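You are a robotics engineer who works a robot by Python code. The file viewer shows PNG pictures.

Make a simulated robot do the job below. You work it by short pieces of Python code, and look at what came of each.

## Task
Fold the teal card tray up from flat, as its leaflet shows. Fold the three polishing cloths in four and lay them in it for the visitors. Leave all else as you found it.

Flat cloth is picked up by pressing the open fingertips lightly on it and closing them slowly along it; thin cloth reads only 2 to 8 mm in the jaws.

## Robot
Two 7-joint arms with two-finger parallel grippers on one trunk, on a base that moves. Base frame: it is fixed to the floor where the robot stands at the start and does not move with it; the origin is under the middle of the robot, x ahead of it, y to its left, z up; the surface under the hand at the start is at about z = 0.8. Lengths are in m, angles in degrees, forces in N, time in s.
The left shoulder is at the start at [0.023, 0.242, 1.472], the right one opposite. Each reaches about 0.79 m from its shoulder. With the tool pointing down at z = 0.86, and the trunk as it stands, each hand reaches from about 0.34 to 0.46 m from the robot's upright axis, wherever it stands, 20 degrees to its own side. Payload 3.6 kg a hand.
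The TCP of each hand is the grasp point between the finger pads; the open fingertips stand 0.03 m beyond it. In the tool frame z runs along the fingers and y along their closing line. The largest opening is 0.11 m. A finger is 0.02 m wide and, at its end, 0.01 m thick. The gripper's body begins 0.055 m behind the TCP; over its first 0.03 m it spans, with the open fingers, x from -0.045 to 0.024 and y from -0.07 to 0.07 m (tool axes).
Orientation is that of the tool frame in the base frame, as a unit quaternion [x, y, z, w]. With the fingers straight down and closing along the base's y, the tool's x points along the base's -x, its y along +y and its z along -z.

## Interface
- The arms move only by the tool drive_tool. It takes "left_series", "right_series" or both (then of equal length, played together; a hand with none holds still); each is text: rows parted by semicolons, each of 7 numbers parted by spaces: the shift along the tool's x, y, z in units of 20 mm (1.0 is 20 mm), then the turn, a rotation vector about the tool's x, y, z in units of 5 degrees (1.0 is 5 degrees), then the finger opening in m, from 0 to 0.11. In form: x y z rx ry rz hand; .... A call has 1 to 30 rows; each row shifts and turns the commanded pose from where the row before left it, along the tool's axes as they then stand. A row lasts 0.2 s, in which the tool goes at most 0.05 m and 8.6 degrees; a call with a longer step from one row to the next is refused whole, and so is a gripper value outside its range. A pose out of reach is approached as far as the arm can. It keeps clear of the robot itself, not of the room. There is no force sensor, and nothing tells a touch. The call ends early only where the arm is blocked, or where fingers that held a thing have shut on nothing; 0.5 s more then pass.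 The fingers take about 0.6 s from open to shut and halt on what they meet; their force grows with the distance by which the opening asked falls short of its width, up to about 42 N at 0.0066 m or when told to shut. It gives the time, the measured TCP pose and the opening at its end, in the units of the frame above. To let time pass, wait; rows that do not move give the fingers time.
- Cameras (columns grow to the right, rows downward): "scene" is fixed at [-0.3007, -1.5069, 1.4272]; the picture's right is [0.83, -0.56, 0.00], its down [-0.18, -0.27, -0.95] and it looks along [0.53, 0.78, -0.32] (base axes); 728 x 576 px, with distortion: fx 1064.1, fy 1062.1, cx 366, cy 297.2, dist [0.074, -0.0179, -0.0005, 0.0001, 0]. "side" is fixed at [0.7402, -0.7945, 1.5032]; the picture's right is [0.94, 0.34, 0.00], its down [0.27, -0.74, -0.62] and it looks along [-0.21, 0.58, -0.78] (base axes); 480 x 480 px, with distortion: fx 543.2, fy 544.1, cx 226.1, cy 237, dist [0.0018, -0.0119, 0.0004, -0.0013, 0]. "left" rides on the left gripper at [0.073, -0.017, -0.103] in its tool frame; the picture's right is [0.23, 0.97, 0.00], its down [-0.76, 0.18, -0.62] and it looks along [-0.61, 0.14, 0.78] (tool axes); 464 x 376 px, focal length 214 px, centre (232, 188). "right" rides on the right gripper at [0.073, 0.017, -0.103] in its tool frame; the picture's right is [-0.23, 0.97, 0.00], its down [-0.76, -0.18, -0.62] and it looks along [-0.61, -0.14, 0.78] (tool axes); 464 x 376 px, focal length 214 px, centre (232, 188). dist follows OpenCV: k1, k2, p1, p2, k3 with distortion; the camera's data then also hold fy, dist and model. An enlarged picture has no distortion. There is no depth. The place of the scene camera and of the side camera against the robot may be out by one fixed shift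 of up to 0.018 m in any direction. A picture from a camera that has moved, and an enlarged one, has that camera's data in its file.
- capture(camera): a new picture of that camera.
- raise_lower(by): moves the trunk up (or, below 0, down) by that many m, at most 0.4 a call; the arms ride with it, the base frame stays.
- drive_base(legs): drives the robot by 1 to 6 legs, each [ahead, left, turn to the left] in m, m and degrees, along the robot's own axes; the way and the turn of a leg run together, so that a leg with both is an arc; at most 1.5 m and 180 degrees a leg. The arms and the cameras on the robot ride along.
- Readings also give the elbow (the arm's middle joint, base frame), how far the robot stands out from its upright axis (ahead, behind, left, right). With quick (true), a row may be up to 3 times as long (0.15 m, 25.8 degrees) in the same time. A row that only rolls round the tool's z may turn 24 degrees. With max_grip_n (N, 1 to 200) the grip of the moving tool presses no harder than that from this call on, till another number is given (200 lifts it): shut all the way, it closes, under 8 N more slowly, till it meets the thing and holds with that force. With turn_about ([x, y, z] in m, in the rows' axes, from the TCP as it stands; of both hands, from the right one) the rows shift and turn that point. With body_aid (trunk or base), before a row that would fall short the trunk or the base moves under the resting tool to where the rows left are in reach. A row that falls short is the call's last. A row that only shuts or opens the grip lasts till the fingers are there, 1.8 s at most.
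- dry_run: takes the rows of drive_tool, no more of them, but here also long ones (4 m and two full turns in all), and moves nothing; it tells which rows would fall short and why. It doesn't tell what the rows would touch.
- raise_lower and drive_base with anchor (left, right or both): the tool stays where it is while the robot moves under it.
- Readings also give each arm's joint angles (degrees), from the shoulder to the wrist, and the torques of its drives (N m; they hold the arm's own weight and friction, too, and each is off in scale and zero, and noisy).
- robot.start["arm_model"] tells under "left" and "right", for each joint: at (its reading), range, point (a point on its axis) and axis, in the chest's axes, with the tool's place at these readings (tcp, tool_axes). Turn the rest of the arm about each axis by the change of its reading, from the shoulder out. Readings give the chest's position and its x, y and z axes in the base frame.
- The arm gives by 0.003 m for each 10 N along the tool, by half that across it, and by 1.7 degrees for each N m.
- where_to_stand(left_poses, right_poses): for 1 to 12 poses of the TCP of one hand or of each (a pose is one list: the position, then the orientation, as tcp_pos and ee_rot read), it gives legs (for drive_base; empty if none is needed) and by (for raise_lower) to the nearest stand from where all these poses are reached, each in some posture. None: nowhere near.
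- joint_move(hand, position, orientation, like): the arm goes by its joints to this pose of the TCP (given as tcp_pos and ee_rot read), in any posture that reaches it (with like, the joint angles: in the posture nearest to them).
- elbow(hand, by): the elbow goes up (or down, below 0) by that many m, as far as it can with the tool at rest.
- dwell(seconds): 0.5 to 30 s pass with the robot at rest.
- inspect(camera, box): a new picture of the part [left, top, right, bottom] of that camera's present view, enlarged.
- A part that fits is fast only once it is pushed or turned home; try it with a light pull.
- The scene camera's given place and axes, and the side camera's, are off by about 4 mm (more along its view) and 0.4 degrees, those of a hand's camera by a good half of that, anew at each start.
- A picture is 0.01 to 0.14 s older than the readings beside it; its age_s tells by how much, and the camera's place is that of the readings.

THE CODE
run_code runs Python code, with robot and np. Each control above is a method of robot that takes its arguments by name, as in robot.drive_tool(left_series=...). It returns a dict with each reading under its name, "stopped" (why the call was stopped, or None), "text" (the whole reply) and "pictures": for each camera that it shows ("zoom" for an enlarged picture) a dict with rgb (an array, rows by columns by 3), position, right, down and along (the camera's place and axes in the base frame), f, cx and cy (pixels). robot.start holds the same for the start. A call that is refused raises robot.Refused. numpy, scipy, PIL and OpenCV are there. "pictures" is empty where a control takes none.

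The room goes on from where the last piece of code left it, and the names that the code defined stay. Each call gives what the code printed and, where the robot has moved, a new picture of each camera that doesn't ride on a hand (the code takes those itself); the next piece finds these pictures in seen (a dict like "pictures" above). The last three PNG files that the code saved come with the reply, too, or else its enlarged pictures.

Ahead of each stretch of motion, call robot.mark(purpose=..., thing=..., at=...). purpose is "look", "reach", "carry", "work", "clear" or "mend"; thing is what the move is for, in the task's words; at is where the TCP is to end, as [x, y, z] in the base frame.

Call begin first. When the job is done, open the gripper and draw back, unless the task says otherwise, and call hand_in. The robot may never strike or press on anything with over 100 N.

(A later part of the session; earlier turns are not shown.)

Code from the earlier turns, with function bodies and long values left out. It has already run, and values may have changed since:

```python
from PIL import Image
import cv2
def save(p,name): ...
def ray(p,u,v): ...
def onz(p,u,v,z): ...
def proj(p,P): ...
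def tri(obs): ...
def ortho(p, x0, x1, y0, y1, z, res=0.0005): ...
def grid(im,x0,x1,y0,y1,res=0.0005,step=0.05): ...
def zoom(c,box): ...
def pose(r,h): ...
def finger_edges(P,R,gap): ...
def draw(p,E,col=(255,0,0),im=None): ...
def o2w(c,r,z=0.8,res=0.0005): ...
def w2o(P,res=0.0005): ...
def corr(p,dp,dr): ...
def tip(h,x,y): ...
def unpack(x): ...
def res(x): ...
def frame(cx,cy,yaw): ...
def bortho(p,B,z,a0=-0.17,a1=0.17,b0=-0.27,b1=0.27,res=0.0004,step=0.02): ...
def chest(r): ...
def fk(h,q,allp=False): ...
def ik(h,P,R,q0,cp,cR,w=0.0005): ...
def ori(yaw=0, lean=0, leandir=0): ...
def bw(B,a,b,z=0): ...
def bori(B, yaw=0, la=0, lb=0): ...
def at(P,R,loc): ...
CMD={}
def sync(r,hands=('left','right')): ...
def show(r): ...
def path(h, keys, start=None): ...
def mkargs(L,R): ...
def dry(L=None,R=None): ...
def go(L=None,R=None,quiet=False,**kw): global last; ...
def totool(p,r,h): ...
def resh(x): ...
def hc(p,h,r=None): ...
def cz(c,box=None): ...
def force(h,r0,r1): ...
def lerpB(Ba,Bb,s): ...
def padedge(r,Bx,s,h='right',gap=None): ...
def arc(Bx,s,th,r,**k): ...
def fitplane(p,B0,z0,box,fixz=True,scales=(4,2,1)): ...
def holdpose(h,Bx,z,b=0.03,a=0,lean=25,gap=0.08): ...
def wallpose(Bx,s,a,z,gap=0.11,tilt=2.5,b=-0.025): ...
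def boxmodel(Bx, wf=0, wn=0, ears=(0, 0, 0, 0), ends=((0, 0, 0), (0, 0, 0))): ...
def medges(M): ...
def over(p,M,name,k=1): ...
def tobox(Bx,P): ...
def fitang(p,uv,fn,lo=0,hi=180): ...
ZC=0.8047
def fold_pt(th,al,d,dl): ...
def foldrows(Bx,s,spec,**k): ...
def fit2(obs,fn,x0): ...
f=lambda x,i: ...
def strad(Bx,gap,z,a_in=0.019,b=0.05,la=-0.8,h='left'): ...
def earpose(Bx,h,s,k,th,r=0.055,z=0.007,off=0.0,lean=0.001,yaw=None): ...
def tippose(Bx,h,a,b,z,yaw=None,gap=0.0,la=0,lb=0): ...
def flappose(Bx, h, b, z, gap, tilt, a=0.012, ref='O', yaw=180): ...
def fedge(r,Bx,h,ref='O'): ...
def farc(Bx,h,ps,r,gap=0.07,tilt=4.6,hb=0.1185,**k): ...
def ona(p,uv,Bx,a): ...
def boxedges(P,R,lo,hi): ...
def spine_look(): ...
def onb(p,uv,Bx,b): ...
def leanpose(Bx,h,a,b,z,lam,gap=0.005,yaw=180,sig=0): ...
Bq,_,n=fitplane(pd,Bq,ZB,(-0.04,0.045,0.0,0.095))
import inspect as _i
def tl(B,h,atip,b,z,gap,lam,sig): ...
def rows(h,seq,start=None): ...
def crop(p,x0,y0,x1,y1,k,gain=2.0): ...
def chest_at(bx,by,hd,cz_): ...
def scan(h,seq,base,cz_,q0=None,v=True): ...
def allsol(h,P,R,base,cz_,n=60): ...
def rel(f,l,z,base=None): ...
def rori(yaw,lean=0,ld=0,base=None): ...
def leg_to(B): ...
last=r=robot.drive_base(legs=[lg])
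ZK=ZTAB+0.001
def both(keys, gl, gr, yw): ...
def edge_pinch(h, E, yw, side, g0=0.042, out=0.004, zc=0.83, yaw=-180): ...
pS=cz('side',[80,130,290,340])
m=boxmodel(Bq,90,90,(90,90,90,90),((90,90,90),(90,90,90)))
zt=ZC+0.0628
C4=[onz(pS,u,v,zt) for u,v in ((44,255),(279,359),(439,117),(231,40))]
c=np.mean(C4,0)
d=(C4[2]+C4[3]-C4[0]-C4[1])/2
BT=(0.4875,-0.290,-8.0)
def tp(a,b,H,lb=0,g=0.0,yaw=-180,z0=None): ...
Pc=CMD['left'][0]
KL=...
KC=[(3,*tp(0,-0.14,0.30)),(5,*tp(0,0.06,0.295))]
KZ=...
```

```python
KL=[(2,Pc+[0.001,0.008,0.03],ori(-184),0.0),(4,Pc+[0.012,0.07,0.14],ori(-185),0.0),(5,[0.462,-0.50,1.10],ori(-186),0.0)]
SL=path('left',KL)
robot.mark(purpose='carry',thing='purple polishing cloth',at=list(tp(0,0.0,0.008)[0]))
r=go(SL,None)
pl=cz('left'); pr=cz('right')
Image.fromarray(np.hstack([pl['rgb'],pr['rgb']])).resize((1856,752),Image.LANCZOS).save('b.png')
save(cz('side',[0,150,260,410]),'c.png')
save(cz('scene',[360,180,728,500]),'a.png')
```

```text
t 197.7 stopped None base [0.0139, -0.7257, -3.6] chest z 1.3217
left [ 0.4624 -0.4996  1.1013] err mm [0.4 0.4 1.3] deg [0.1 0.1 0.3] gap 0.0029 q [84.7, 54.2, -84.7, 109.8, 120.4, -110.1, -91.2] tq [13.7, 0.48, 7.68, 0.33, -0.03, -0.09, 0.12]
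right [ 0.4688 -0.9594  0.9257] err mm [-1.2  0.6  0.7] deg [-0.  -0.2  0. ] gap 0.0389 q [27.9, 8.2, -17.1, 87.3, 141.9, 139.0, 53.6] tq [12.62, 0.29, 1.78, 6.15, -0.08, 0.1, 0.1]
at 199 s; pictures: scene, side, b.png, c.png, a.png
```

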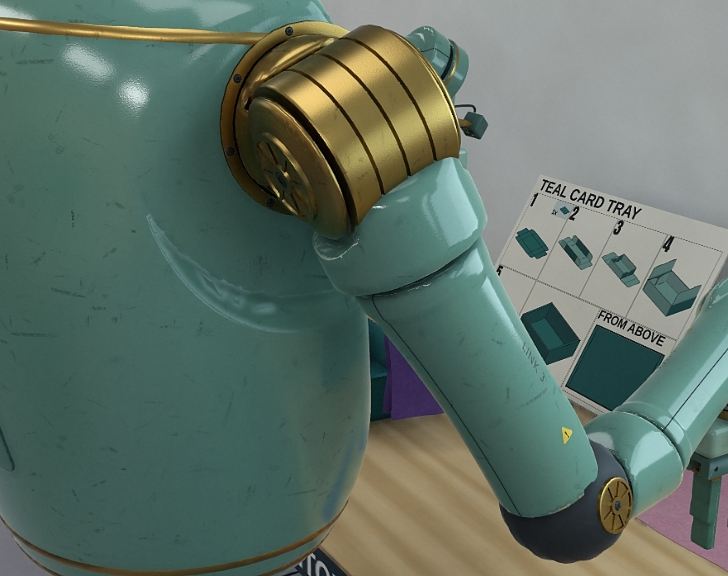

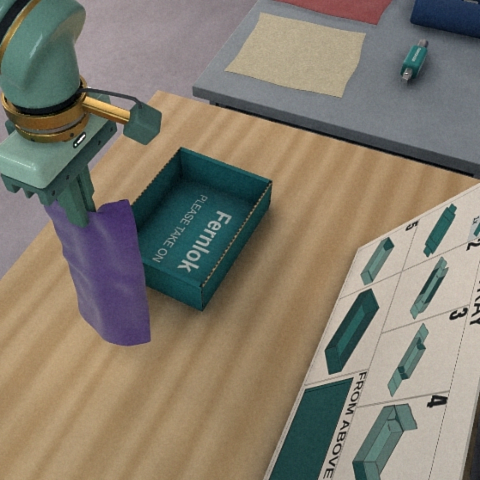

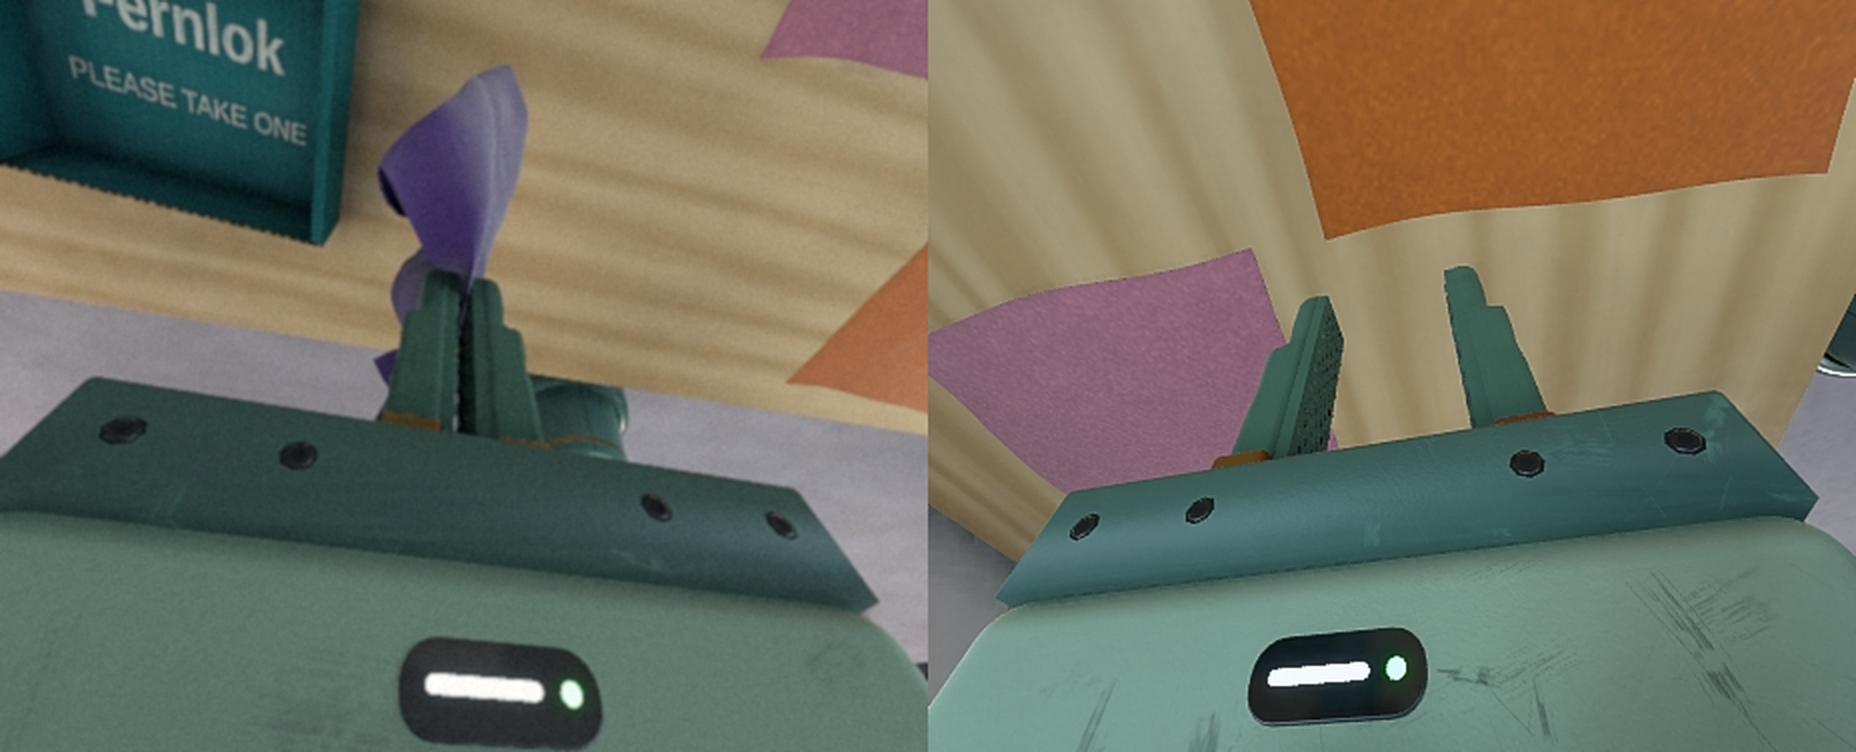

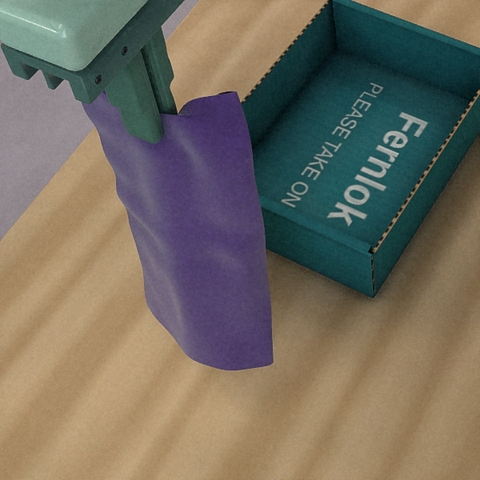

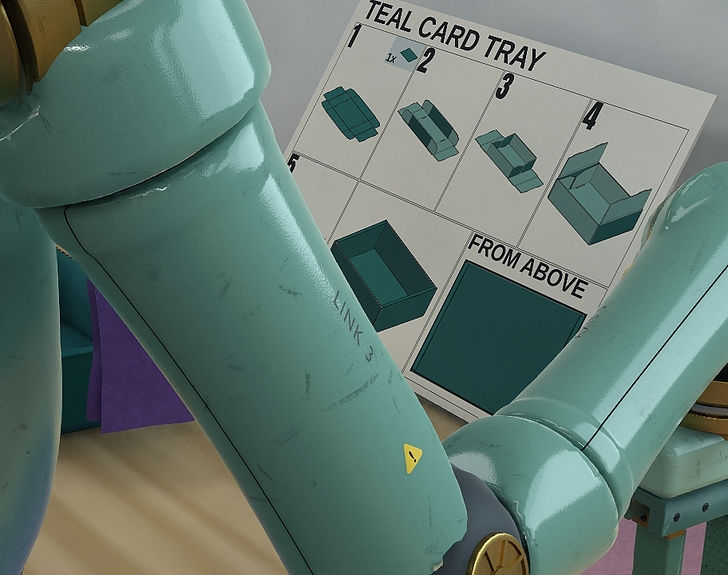

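```python
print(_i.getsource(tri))
pz=cz('side',[0,150,260,410]); psc=cz('scene',[360,180,728,500]); pl=cz('left')
P,R=pose(last,'left'); T=P+R.apply([0,0,0.03]); print('tip',T)
print('far bottom',tri([(pz,273,364),(pl,256,33)]))
print('far top',tri([(pz,238,93),(pl,190,86)]))
# near bottom corner: ray from scene with y guess
for uv in ((102,432),(87,420)):
    d=ray(psc,*uv); o=np.array(psc['position'])
    for y in (-0.52,-0.50,-0.48): print(uv,y,(o+d*(y-o[1])/d[1]).round(3))
Image.fromarray(pl['rgb']).resize((928,752),Image.LANCZOS).save('b.png'); save(pz,'c.png')
```

```text
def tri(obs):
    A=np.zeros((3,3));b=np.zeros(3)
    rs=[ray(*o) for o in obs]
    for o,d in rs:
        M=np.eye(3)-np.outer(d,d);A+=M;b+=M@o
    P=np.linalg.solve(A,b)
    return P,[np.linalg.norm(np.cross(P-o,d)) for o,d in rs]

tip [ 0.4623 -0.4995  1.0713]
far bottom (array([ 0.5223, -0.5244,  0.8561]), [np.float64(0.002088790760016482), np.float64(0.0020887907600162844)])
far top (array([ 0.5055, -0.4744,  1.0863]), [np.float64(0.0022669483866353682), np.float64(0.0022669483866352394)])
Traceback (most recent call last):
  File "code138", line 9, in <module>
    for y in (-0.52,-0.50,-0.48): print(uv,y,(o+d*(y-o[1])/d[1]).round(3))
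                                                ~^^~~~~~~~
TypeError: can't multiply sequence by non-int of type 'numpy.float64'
at 200 s; pictures: 489_zoom.png, 490_zoom.png
```

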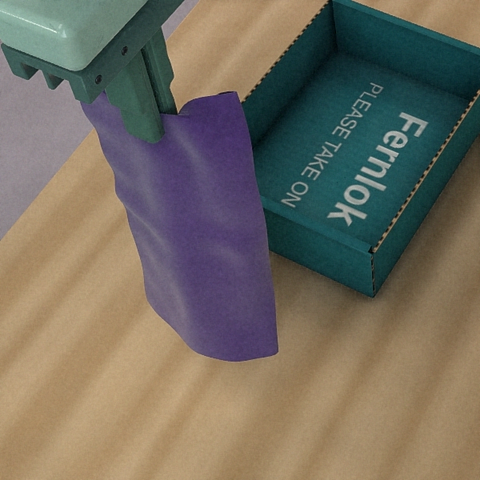

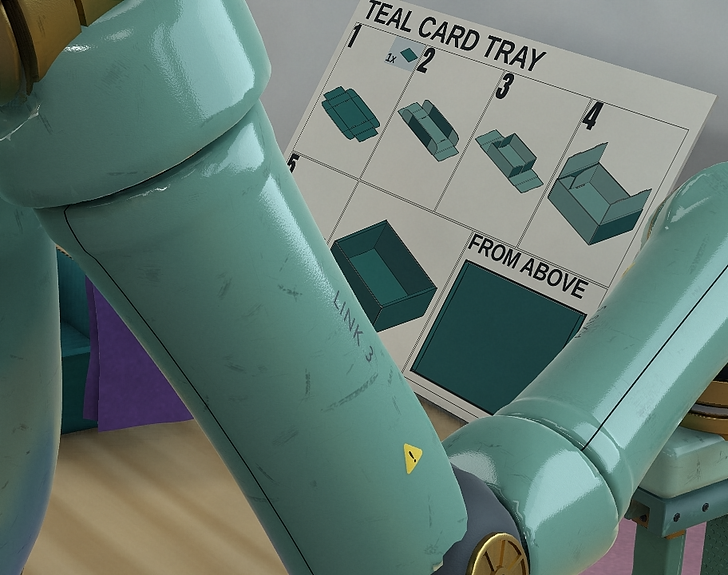

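```python
pz=cz('side',[0,150,260,410]); pl=cz('left'); psc=cz('scene',[360,180,728,500])
save(pz,'a.png'); Image.fromarray(pl['rgb']).resize((928,752),Image.LANCZOS).save('b.png'); save(psc,'c.png')
o,d=ray(psc,100,431)
for y in (-0.52,-0.50,-0.48): print(y,(o+d*(y-o[1])/d[1]).round(3))
o,d=ray(psc,85,419)
for y in (-0.52,-0.50,-0.48,-0.46): print(y,(o+d*(y-o[1])/d[1]).round(3))
```

```text
-0.52 [ 0.406 -0.52   0.861]
-0.5 [ 0.42 -0.5   0.85]
-0.48 [ 0.435 -0.48   0.838]
-0.52 [ 0.393 -0.52   0.874]
-0.5 [ 0.407 -0.5    0.863]
-0.48 [ 0.421 -0.48   0.851]
-0.46 [ 0.435 -0.46   0.84 ]
at 200 s; pictures: a.png, b.png, c.png
```

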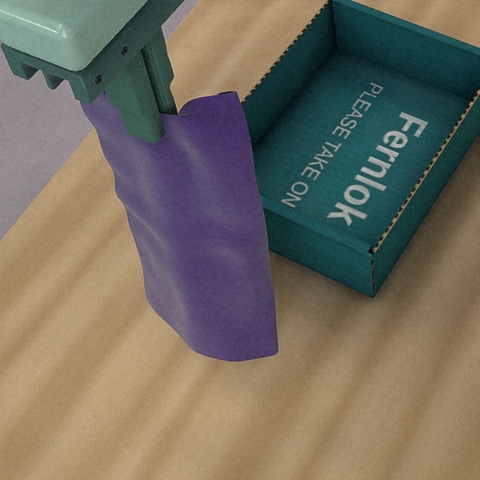

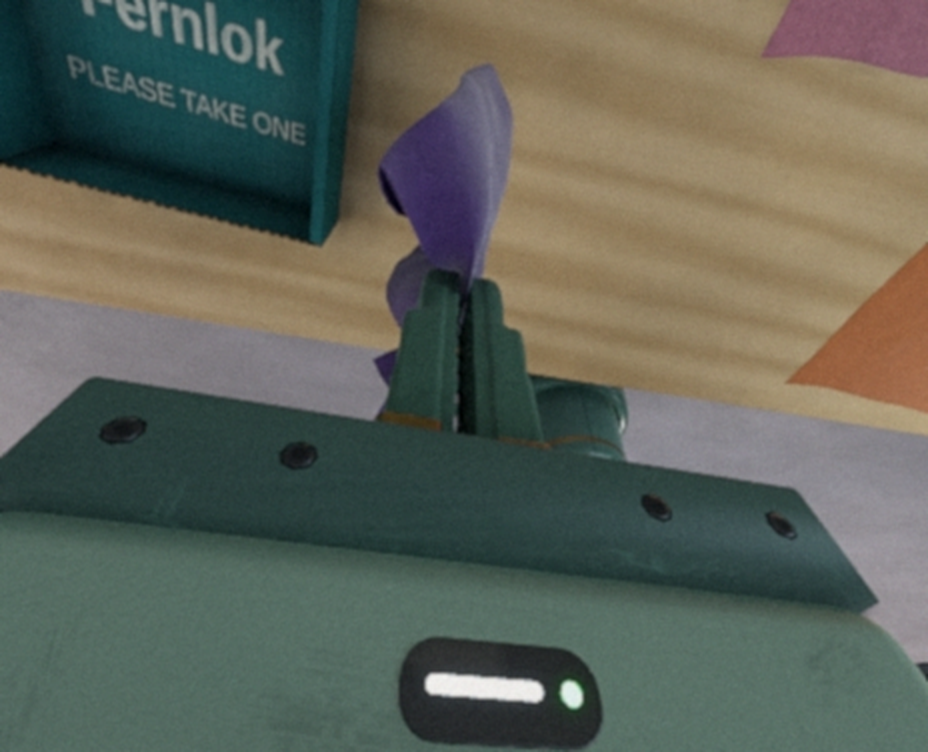

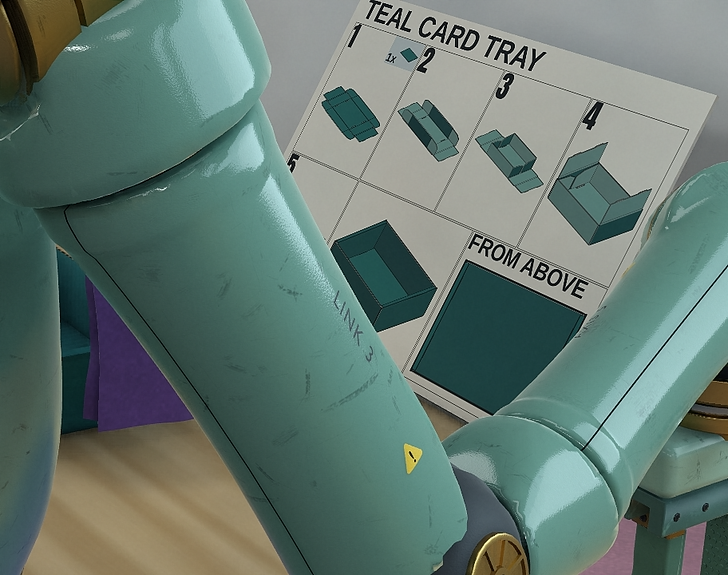

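```python
print('far bottom',tri([(pz,278,352),(pl,245,32.5)]))
print('near bottom',tri([(pz,147,300),(psc,100,431)]),tri([(pz,147,300),(psc,85,419)]))
print(T)
```

```text
far bottom (array([ 0.5199, -0.5108,  0.8484]), [np.float64(0.0012454354916013168), np.float64(0.0012454354916013096)])
near bottom (array([ 0.4134, -0.5082,  0.8553]), [np.float64(0.0007543248186798102), np.float64(0.0007543248186797954)]) (array([ 0.4101, -0.5038,  0.8592]), [np.float64(0.006014108881959602), np.float64(0.006014108881959475)])
[ 0.4623 -0.4995  1.0713]
at 200 s; pictures: none, as the robot has not moved
```

```python
a0=-0.003
KC=[(3,*tp(a0,-0.15,0.303)),(6,*tp(a0,0.05,0.303)),(2,*tp(a0,0.075,0.28)),(2,*tp(a0,0.074,0.24))]
KZ1=[(2,*tp(a0,0.05,0.212)),(2,*tp(a0,0.015,0.185)),(2,*tp(a0,-0.03,0.146)),(3,*tp(a0,-0.072,0.105))]
SL=path('left',KC+KZ1)
t=robot.dry_run(**mkargs(SL,None))['text']; print(t)
if 'every row' in t:
    r=go(SL,None)
    pl=cz('left'); Image.fromarray(pl['rgb']).resize((928,752),Image.LANCZOS).save('b.png')
    pz=cz('side',[80,130,290,340]); save(pz,'c.png')
    save(cz('scene',[360,280,500,440]),'a.png')
```

```text
every row is in reach
t 205.0 stopped None base [0.0139, -0.7257, -3.6] chest z 1.3224
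left [ 0.4751 -0.3605  0.941 ] err mm [0.6 0.4 1.3] deg [-0.1  0.   0.2] gap 0.0029 q [63.5, 62.3, -84.5, 89.9, 99.5, -82.1, -131.2] tq [12.11, 5.08, 7.65, 1.22, 0.12, -0.07, 0.04]
right [ 0.4687 -0.9593  0.9258] err mm [-1.3  0.7  0.8] deg [-0.  -0.2  0. ] gap 0.0389 q [27.8, 8.1, -17.0, 87.1, 141.9, 138.7, 53.7] tq [12.39, 0.08, 1.81, 6.33, -0.09, 0.15, 0.07]
at 205 s; pictures: scene, side, b.png, c.png, a.png
```

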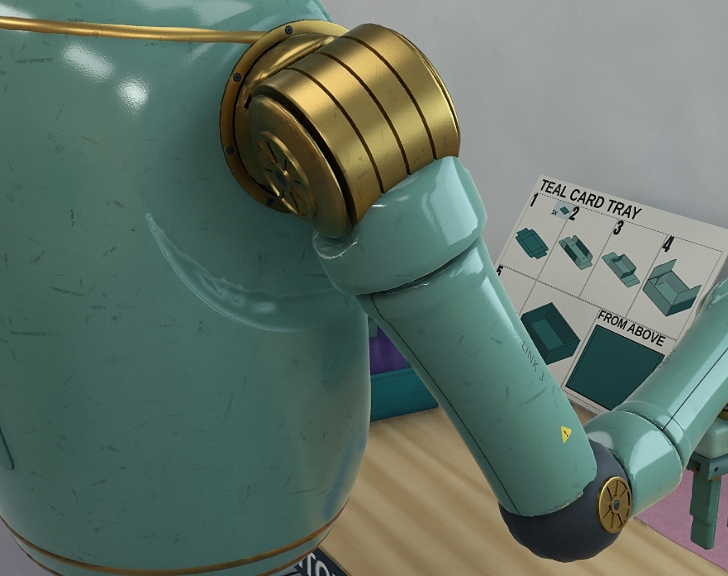

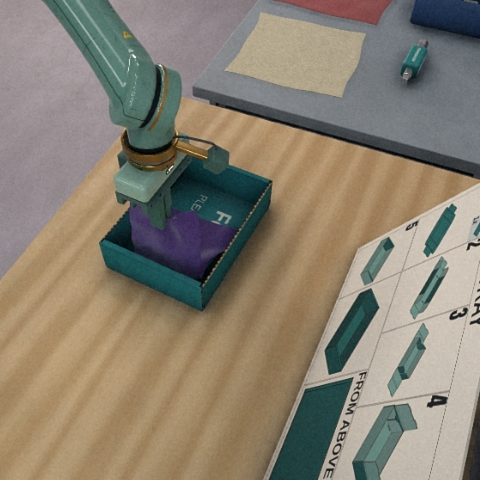

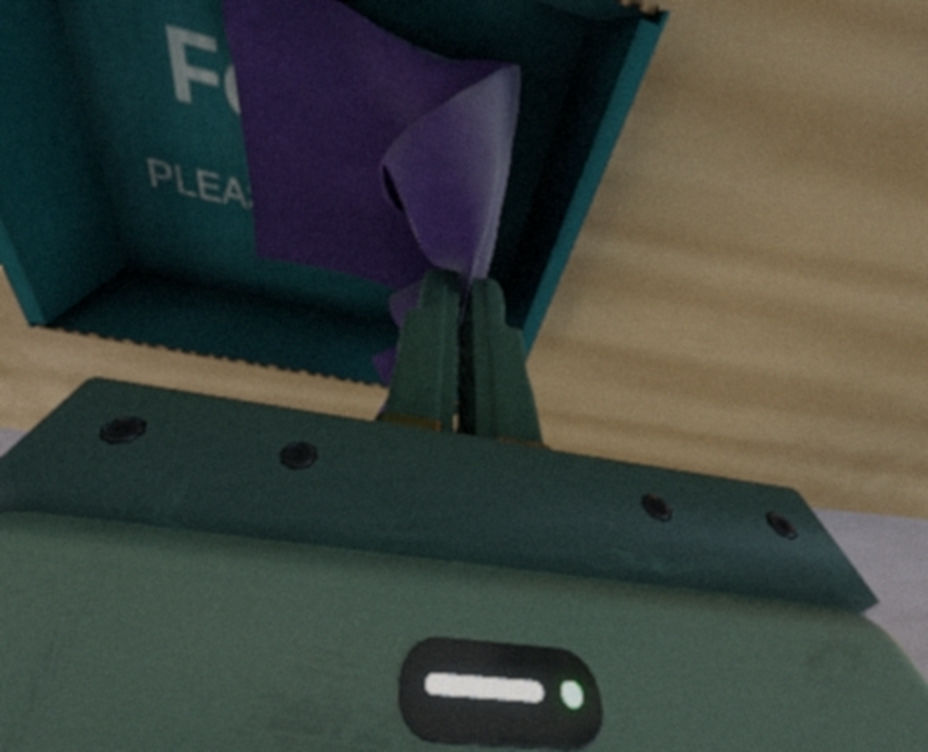

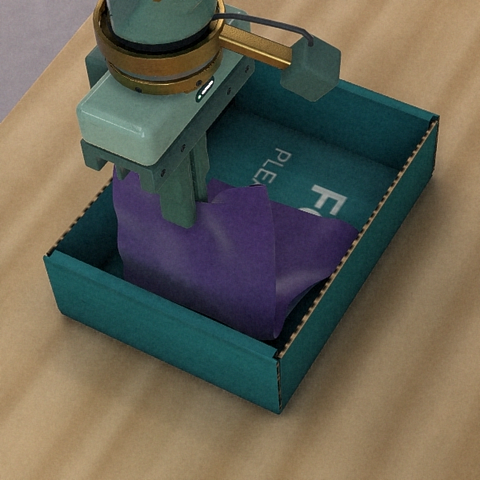

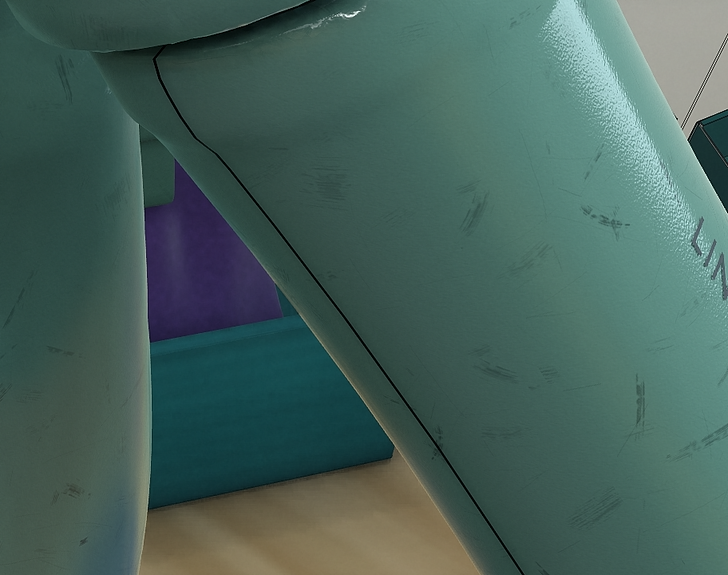

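```python
def tview(p,z,res=0.0004):
    # tray view: up=+a, left=+b, ticks every 2 cm
    A=np.arange(0.11,-0.11,-res); Bv=np.arange(0.14,-0.14,-res); AA,BB=np.meshgrid(A,Bv,indexing='ij')
    o=bw(BT,0,0,z); ea=bw(BT,1,0,z)-o; eb=bw(BT,0,1,z)-o
    uv=proj(p,o+AA.reshape(-1,1)*ea+BB.reshape(-1,1)*eb).reshape(AA.shape+(2,)).astype(np.float32)
    im=cv2.remap(p['rgb'],uv[...,0],uv[...,1],cv2.INTER_CUBIC); im=np.clip(255*(im/255.)**0.65,0,255).astype(np.uint8)
    for a in np.arange(-0.10,0.101,0.02):
        rr=int(round((0.11-a)/res)); cv2.putText(im,'%d'%round(a*1000),(2,rr+4),0,0.35,(255,255,0),1)
        for b in np.arange(-0.12,0.121,0.02):
            cc=int(round((0.14-b)/res)); cv2.drawMarker(im,(cc,rr),(255,0,0),cv2.MARKER_CROSS,4,1)
            if abs(a-0.1)<1e-6: cv2.putText(im,'%d'%round(b*1000),(cc-12,12),0,0.35,(255,255,0),1)
    return im
pl=cz('left'); pz=cz('side',[80,130,290,340])
Image.fromarray(np.hstack([tview(pl,ZC+0.002),tview(pz,ZC+0.002)])).save('a.png')
```

```text
at 205 s; pictures: a.png
```

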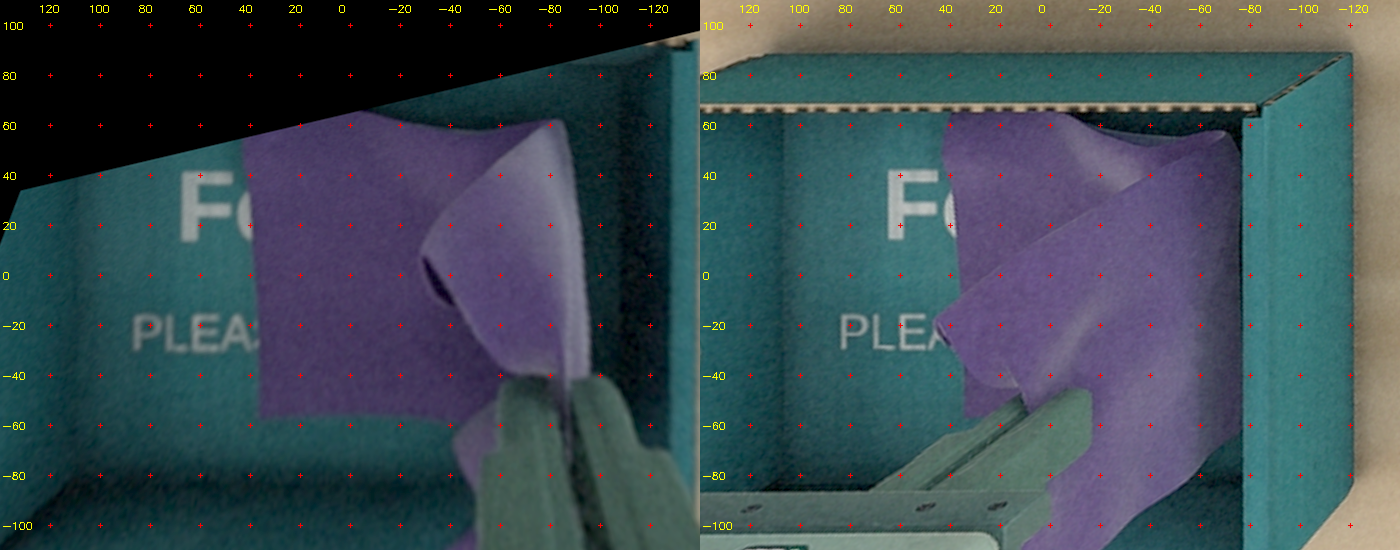

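```python
KZ2=[(2,*tp(-0.001,-0.054,0.087,0,yaw=-179.5)),(2,*tp(0.002,-0.023,0.054,3,yaw=-178.5)),(2,*tp(0.004,0.0,0.026,5,yaw=-177.5)),(2,*tp(0.004,0.009,0.010,6,yaw=-177.5))]
SL=path('left',KZ2)
t=robot.dry_run(**mkargs(SL,None))['text']; print(t)
if 'every row' in t:
    robot.mark(purpose='work',thing='purple polishing cloth, second fold in the tray',at=list(SL[-1][0]))
    r=go(SL,None)
    pl=cz('left'); pz=cz('side',[80,130,290,340]); save(pz,'c.png')
    Image.fromarray(np.hstack([tview(pl,ZC+0.004),tview(pz,ZC+0.004)])).save('a.png')
```

```text
every row is in reach
t 207.2 stopped None base [0.0139, -0.7257, -3.6] chest z 1.3224
left [ 0.4929 -0.278   0.8454] err mm [-0.3  0.5  0.9] deg [ 0.   0.  -0.2] gap 0.0029 q [52.4, 52.3, -78.1, 52.8, 109.0, -69.9, -166.5] tq [12.27, 6.99, 4.93, 0.46, 0.07, 0.1, 0.13]
right [ 0.4687 -0.9593  0.9259] err mm [-1.3  0.7  0.9] deg [-0.  -0.2  0. ] gap 0.0389 q [27.8, 8.1, -17.0, 87.1, 141.9, 138.7, 53.7] tq [12.61, -0.31, 2.02, 5.81, -0.09, 0.06, 0.1]
at 207 s; pictures: scene, side, c.png, a.png
```

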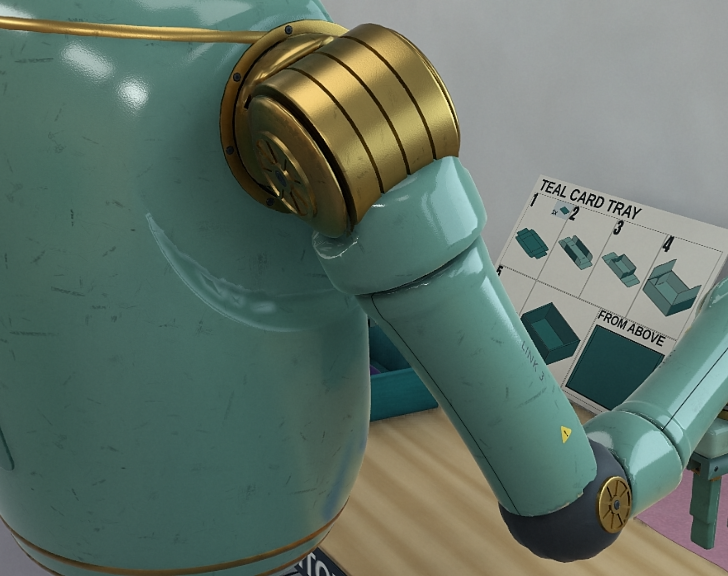

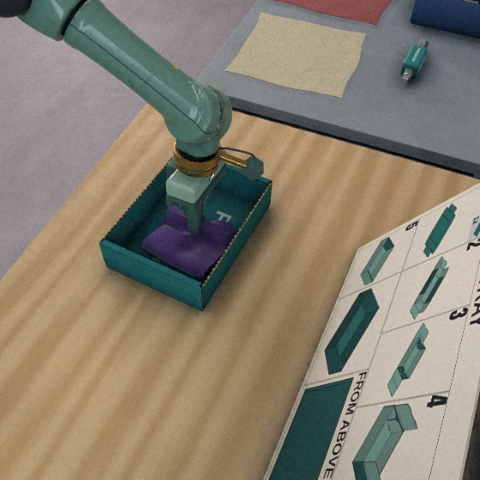

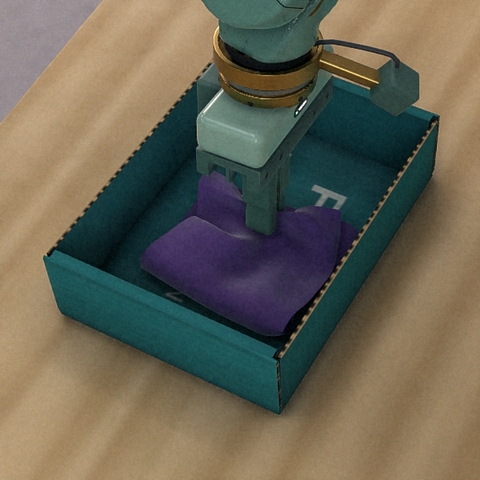

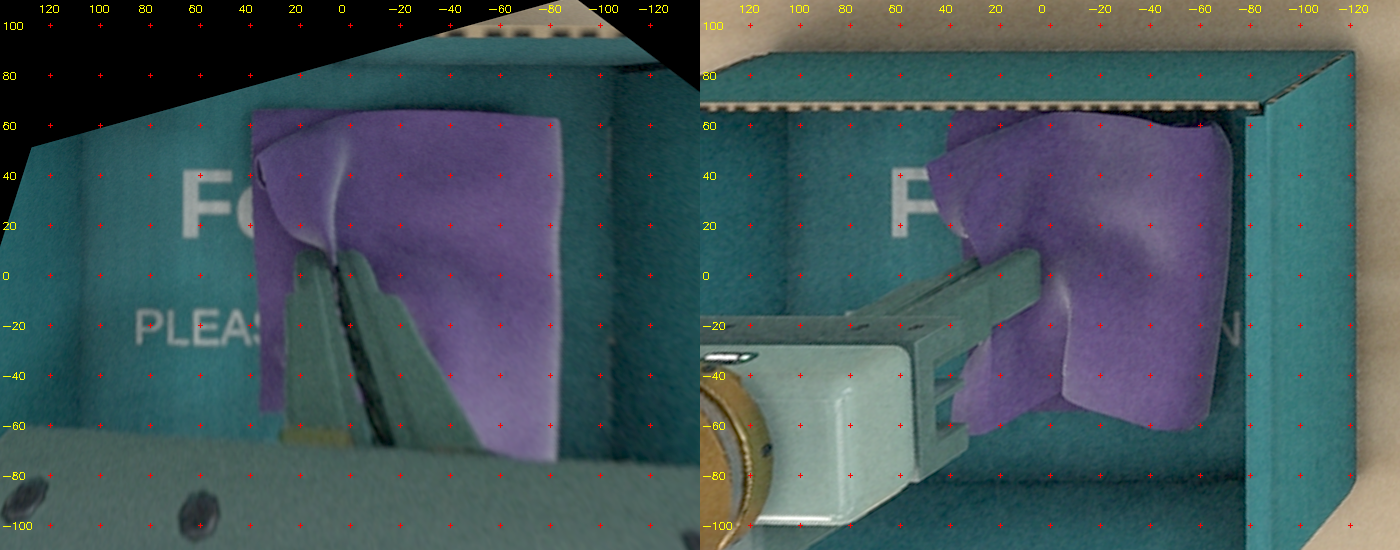

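```python
KR=[(1,*tp(0.004,0.012,0.010,4,0.012,yaw=-177)),(1,*tp(0.004,0.019,0.011,2,0.025,yaw=-176)),(1,*tp(0.004,0.028,0.015,0,0.036,yaw=-175)),(1,*tp(0.004,0.031,0.035,0,0.04,yaw=-175)),(2,*tp(0.0,0.01,0.095,0,0.04,yaw=-168))]
SL=path('left',KR+[(14,rel(0.385,-0.02,0.965),rori(-94.5),0.04)])
SR=path('right',[(10,None,None,None),(10,rel(0.365,-0.203,0.955),rori(85.5),0.04)])
t=robot.dry_run(**mkargs(SL,SR))['text']; print(t)
if 'every row' in t:
    robot.mark(purpose='clear',thing='purple polishing cloth',at=list(SL[5][0]))
    r=go(SL,SR)
    pz=cz('side',[80,130,290,340]); save(pz,'c.png')
    Image.fromarray(tview(pz,ZC+0.006)).save('a.png')
    pl=cz('left'); pr=cz('right')
    Image.fromarray(np.hstack([pl['rgb'],pr['rgb']])).resize((1856,752),Image.LANCZOS).save('b.png')
```

```text
every row is in reach
Traceback (most recent call last):
  File "code144", line 7, in <module>
    r=go(SL,SR)
  File "code14", line 38, in go
    r=robot.drive_tool(**mkargs(L,R),**kw); last=r
Refused: row 19 steps farther than a row can; nothing moved
at 207 s; pictures: scene, side
```

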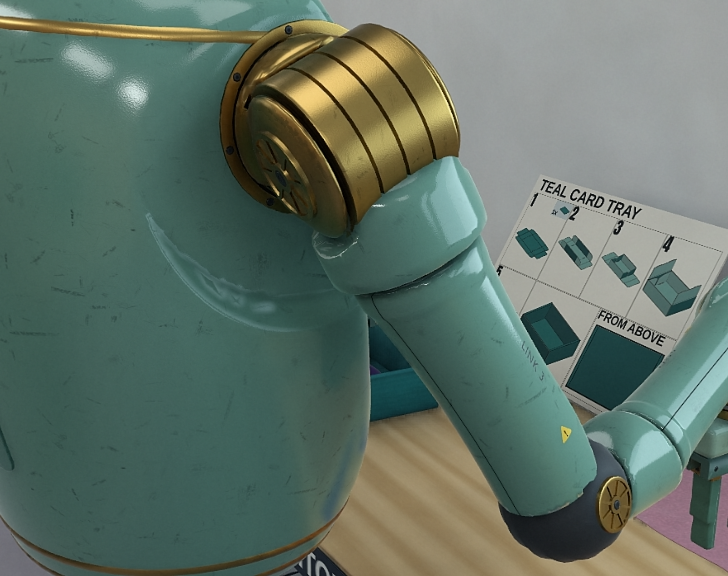

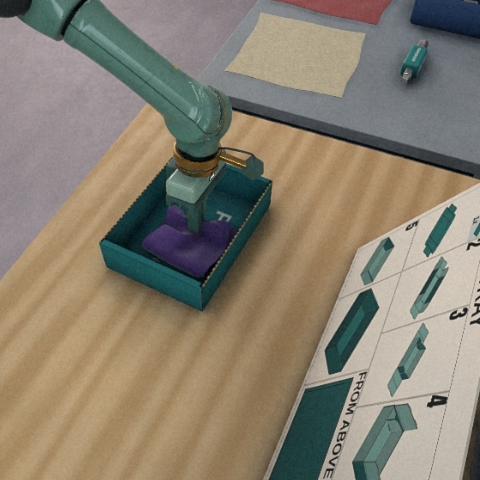

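```python
def steps(h,S):
    P,R,_=CMD[h]; m=0;a=0
    for Pn,Rn,g in S:
        m=max(m,np.linalg.norm(Pn-P)); a=max(a,np.degrees((R.inv()*Rn).magnitude())); P,R=Pn,Rn
    return round(m,4),round(a,1)
def run(L=None,R=None,**kw):
    for h,S in(('left',L),('right',R)):
        if S:
            m,a=steps(h,S)
            if m>0.0498 or a>8.55: print('too long',h,m,a); return None
    t=robot.dry_run(**mkargs(L,R))['text']
    if 'every row' not in t: print(t); return None
    return go(L,R,**kw)
SL=path('left',KR+[(3,*tp(-0.005,-0.09,0.125,0,0.04,yaw=-150))])
robot.mark(purpose='clear',thing='purple polishing cloth',at=list(SL[-1][0]))
r=run(SL)
if r:
    pz=cz('side',[80,130,290,340]); save(pz,'c.png'); pl=cz('left')
    Image.fromarray(np.hstack([tview(pl,ZC+0.006),tview(pz,ZC+0.006)])).save('a.png')
```

```text
t 209.6 stopped None base [0.0139, -0.7257, -3.6] chest z 1.322
left [ 0.4701 -0.378   0.9611] err mm [0.1 0.4 1.4] deg [ 0.2  0.2 -0.2] gap 0.0398 q [66.4, 62.9, -85.6, 95.0, 100.5, -85.7, -95.8] tq [12.26, 3.68, 7.68, 0.72, 0.03, -0.16, 0.04]
right [ 0.4688 -0.9593  0.9258] err mm [-1.2  0.7  0.8] deg [-0.  -0.2  0. ] gap 0.0389 q [27.8, 8.2, -17.0, 87.2, 141.9, 138.9, 53.6] tq [12.13, -0.02, 1.81, 6.24, -0.04, 0.03, 0.05]
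at 210 s; pictures: scene, side, c.png, a.png
```

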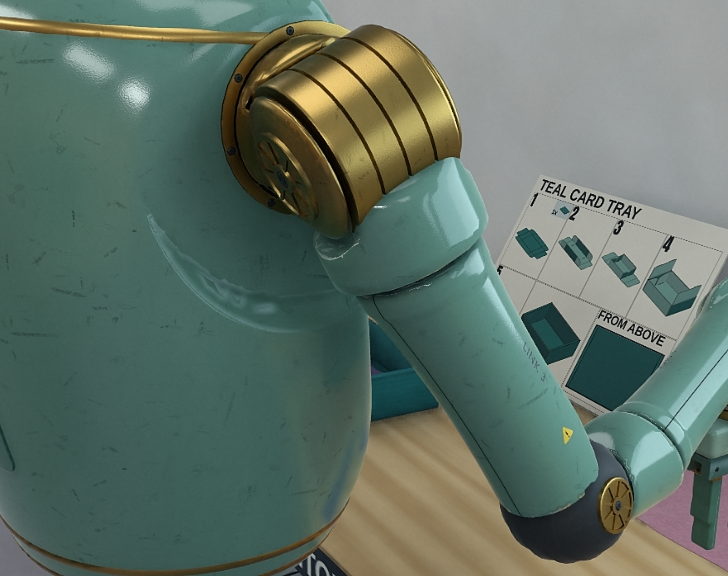

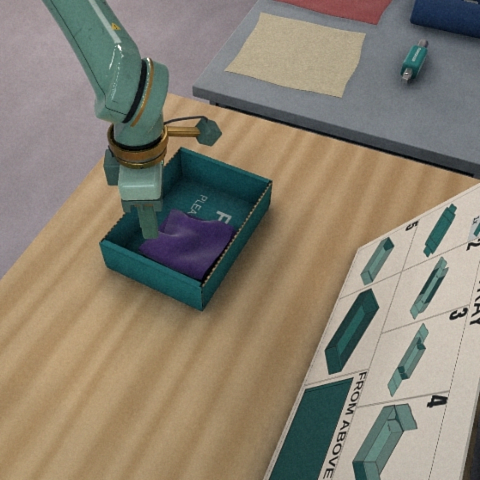

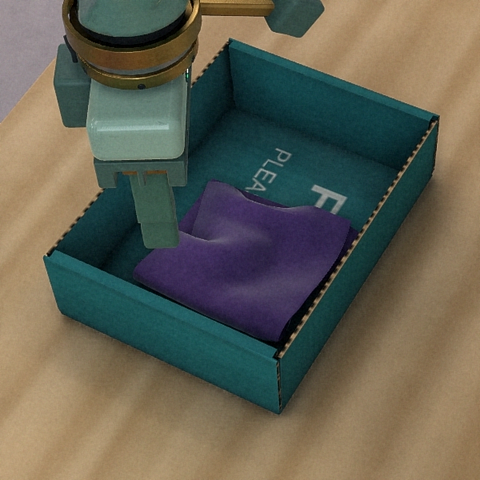

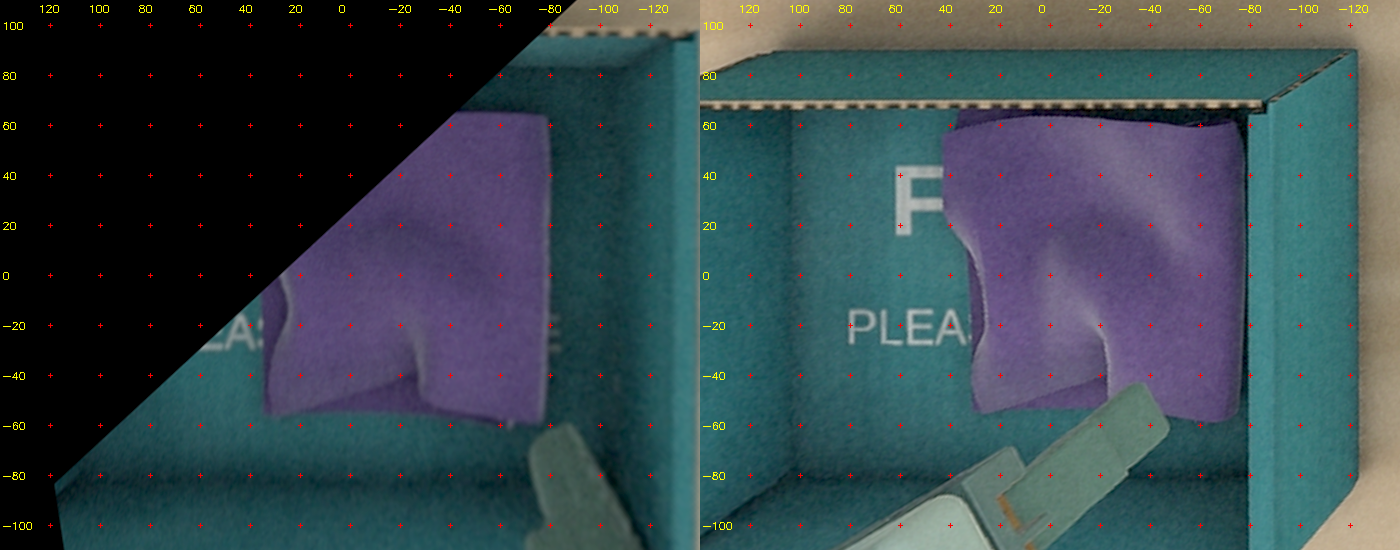

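```python
p=cz('side',[135,195,245,290]); Image.fromarray(np.clip(255*(p['rgb']/255.)**0.65,0,255).astype(np.uint8)).resize((960,960),Image.LANCZOS).save('a.png')
p=cz('left',[60,0,260,160]); Image.fromarray(np.clip(255*(p['rgb']/255.)**0.65,0,255).astype(np.uint8)).resize((928,752),Image.LANCZOS).save('b.png')
```

```text
at 210 s; pictures: a.png, b.png
```

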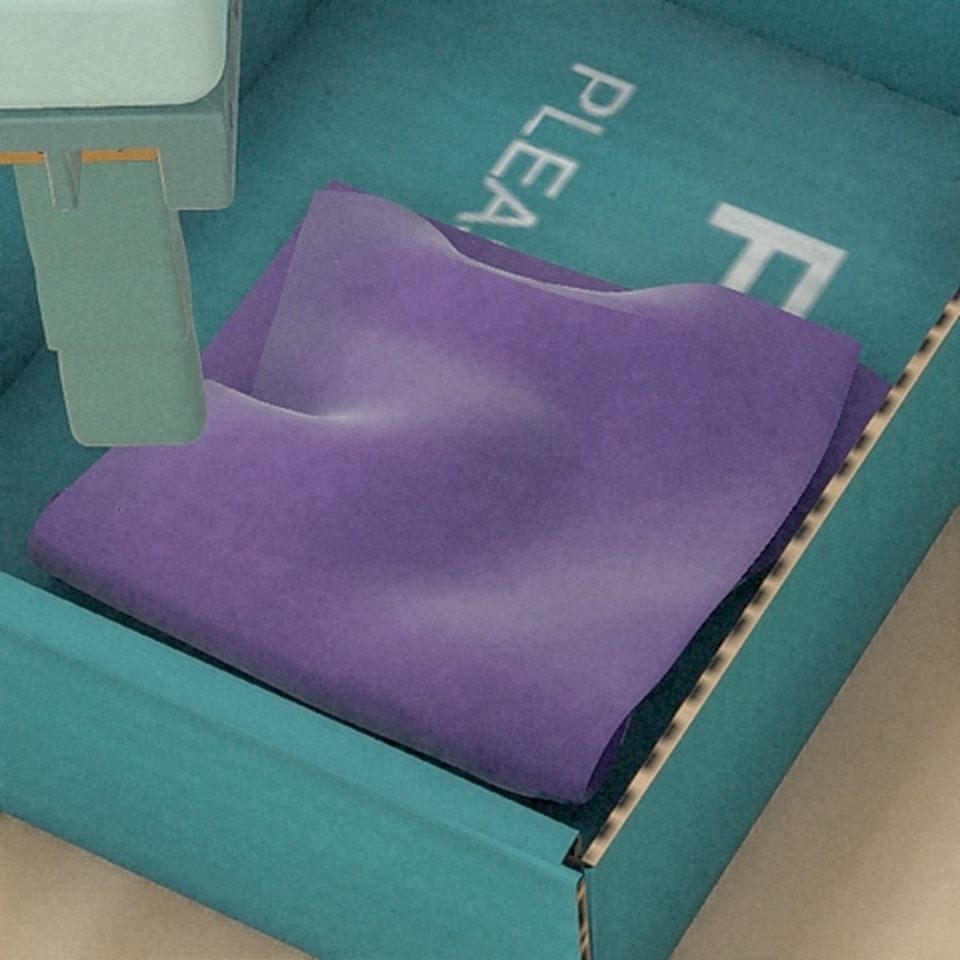

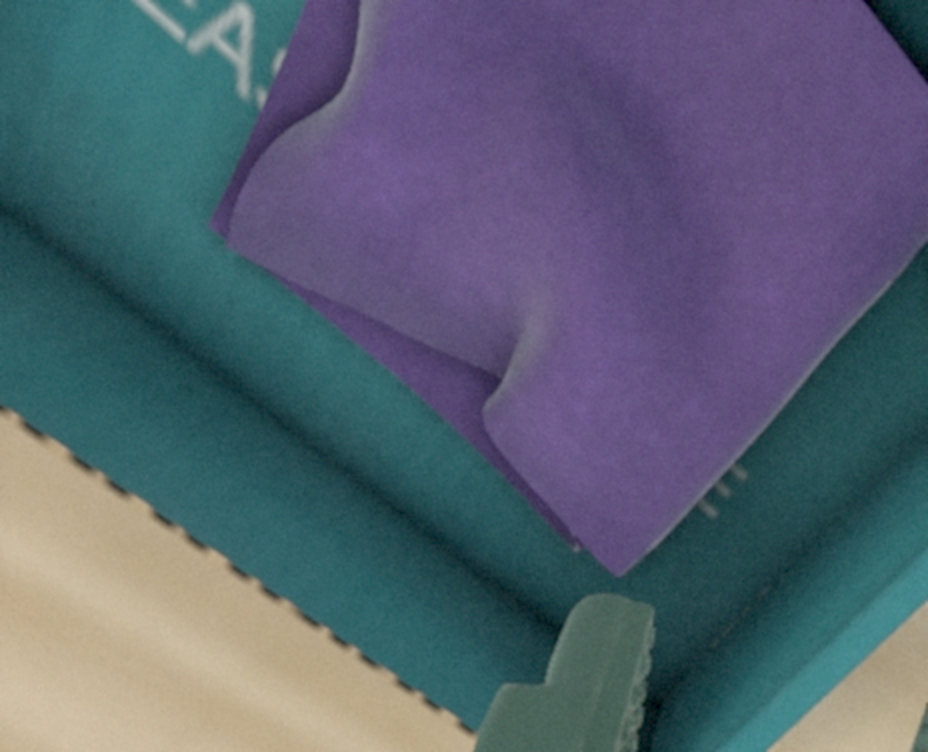

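```python
SL=path('left',[(11,rel(0.385,-0.02,0.965),rori(-94.5),0.04)])
SR=path('right',[(11,rel(0.365,-0.203,0.955),rori(85.5),0.04)])
B2=(0.0,-0.93,-3.6)
robot.mark(purpose='reach',thing='orange polishing cloth',at=list(rel(0.385,-0.02,0.965,B2)))
r=run(SL,SR)
if r:
    off={h:pose(r,h)[0]-CMD[h][0] for h in('left','right')}
    last=r=robot.drive_base(legs=[leg_to(B2)]); sync(r); show(r); print(off)
    pl=cz('left'); pr=cz('right')
    Image.fromarray(np.hstack([pl['rgb'],pr['rgb']])).resize((1856,752),Image.LANCZOS).save('b.png')
    ext=(0.18,0.56,-1.26,-0.88)
    Image.fromarray(np.hstack([grid(ortho(p,*ext,ZK,0.0005),*ext,0.0005,0.05) for p in (pl,pr)])).save('a.png')
```

```text
t 212.2 stopped None base [0.0139, -0.7257, -3.6] chest z 1.3213
left [ 0.3971 -0.7697  0.9665] err mm [0.2 0.1 1.5] deg [0.3 0.2 0.4] gap 0.0398 q [74.1, 9.2, -97.7, 91.6, 100.1, -96.5, 20.5] tq [14.17, -1.62, 7.72, 2.02, -0.02, 0.03, 0.06]
right [ 0.3644 -0.9506  0.9553] err mm [-1.   0.6  0.3] deg [0.2 0.2 0.2] gap 0.0389 q [16.4, 20.3, -24.6, 115.5, 136.1, 160.4, 57.7] tq [9.68, 1.96, 2.71, 5.53, 0.01, 0.13, 0.04]
t 214.1 stopped None base [0.0014, -0.9336, -3.2] chest z 1.3214
left [ 0.384  -0.9704  0.966 ] err mm [0. 0. 0.] deg [0. 0. 0.] gap 0.0398 q [74.0, 9.3, -97.6, 91.7, 99.9, -96.3, 20.2] tq [14.1, -1.55, 7.71, 2.05, -0.04, 0.04, 0.03]
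right [ 0.3515 -1.1516  0.9561] err mm [0. 0. 0.] deg [0. 0. 0.] gap 0.0389 q [16.5, 20.4, -24.7, 115.6, 136.2, 160.6, 57.7] tq [9.24, 1.89, 2.65, 5.02, -0.18, 0.13, 0.11]
{'left': array([0.0002, 0.0001, 0.0015]), 'right': array([-0.001 ,  0.0006,  0.0003])}
at 214 s; pictures: scene, side, b.png, a.png
```

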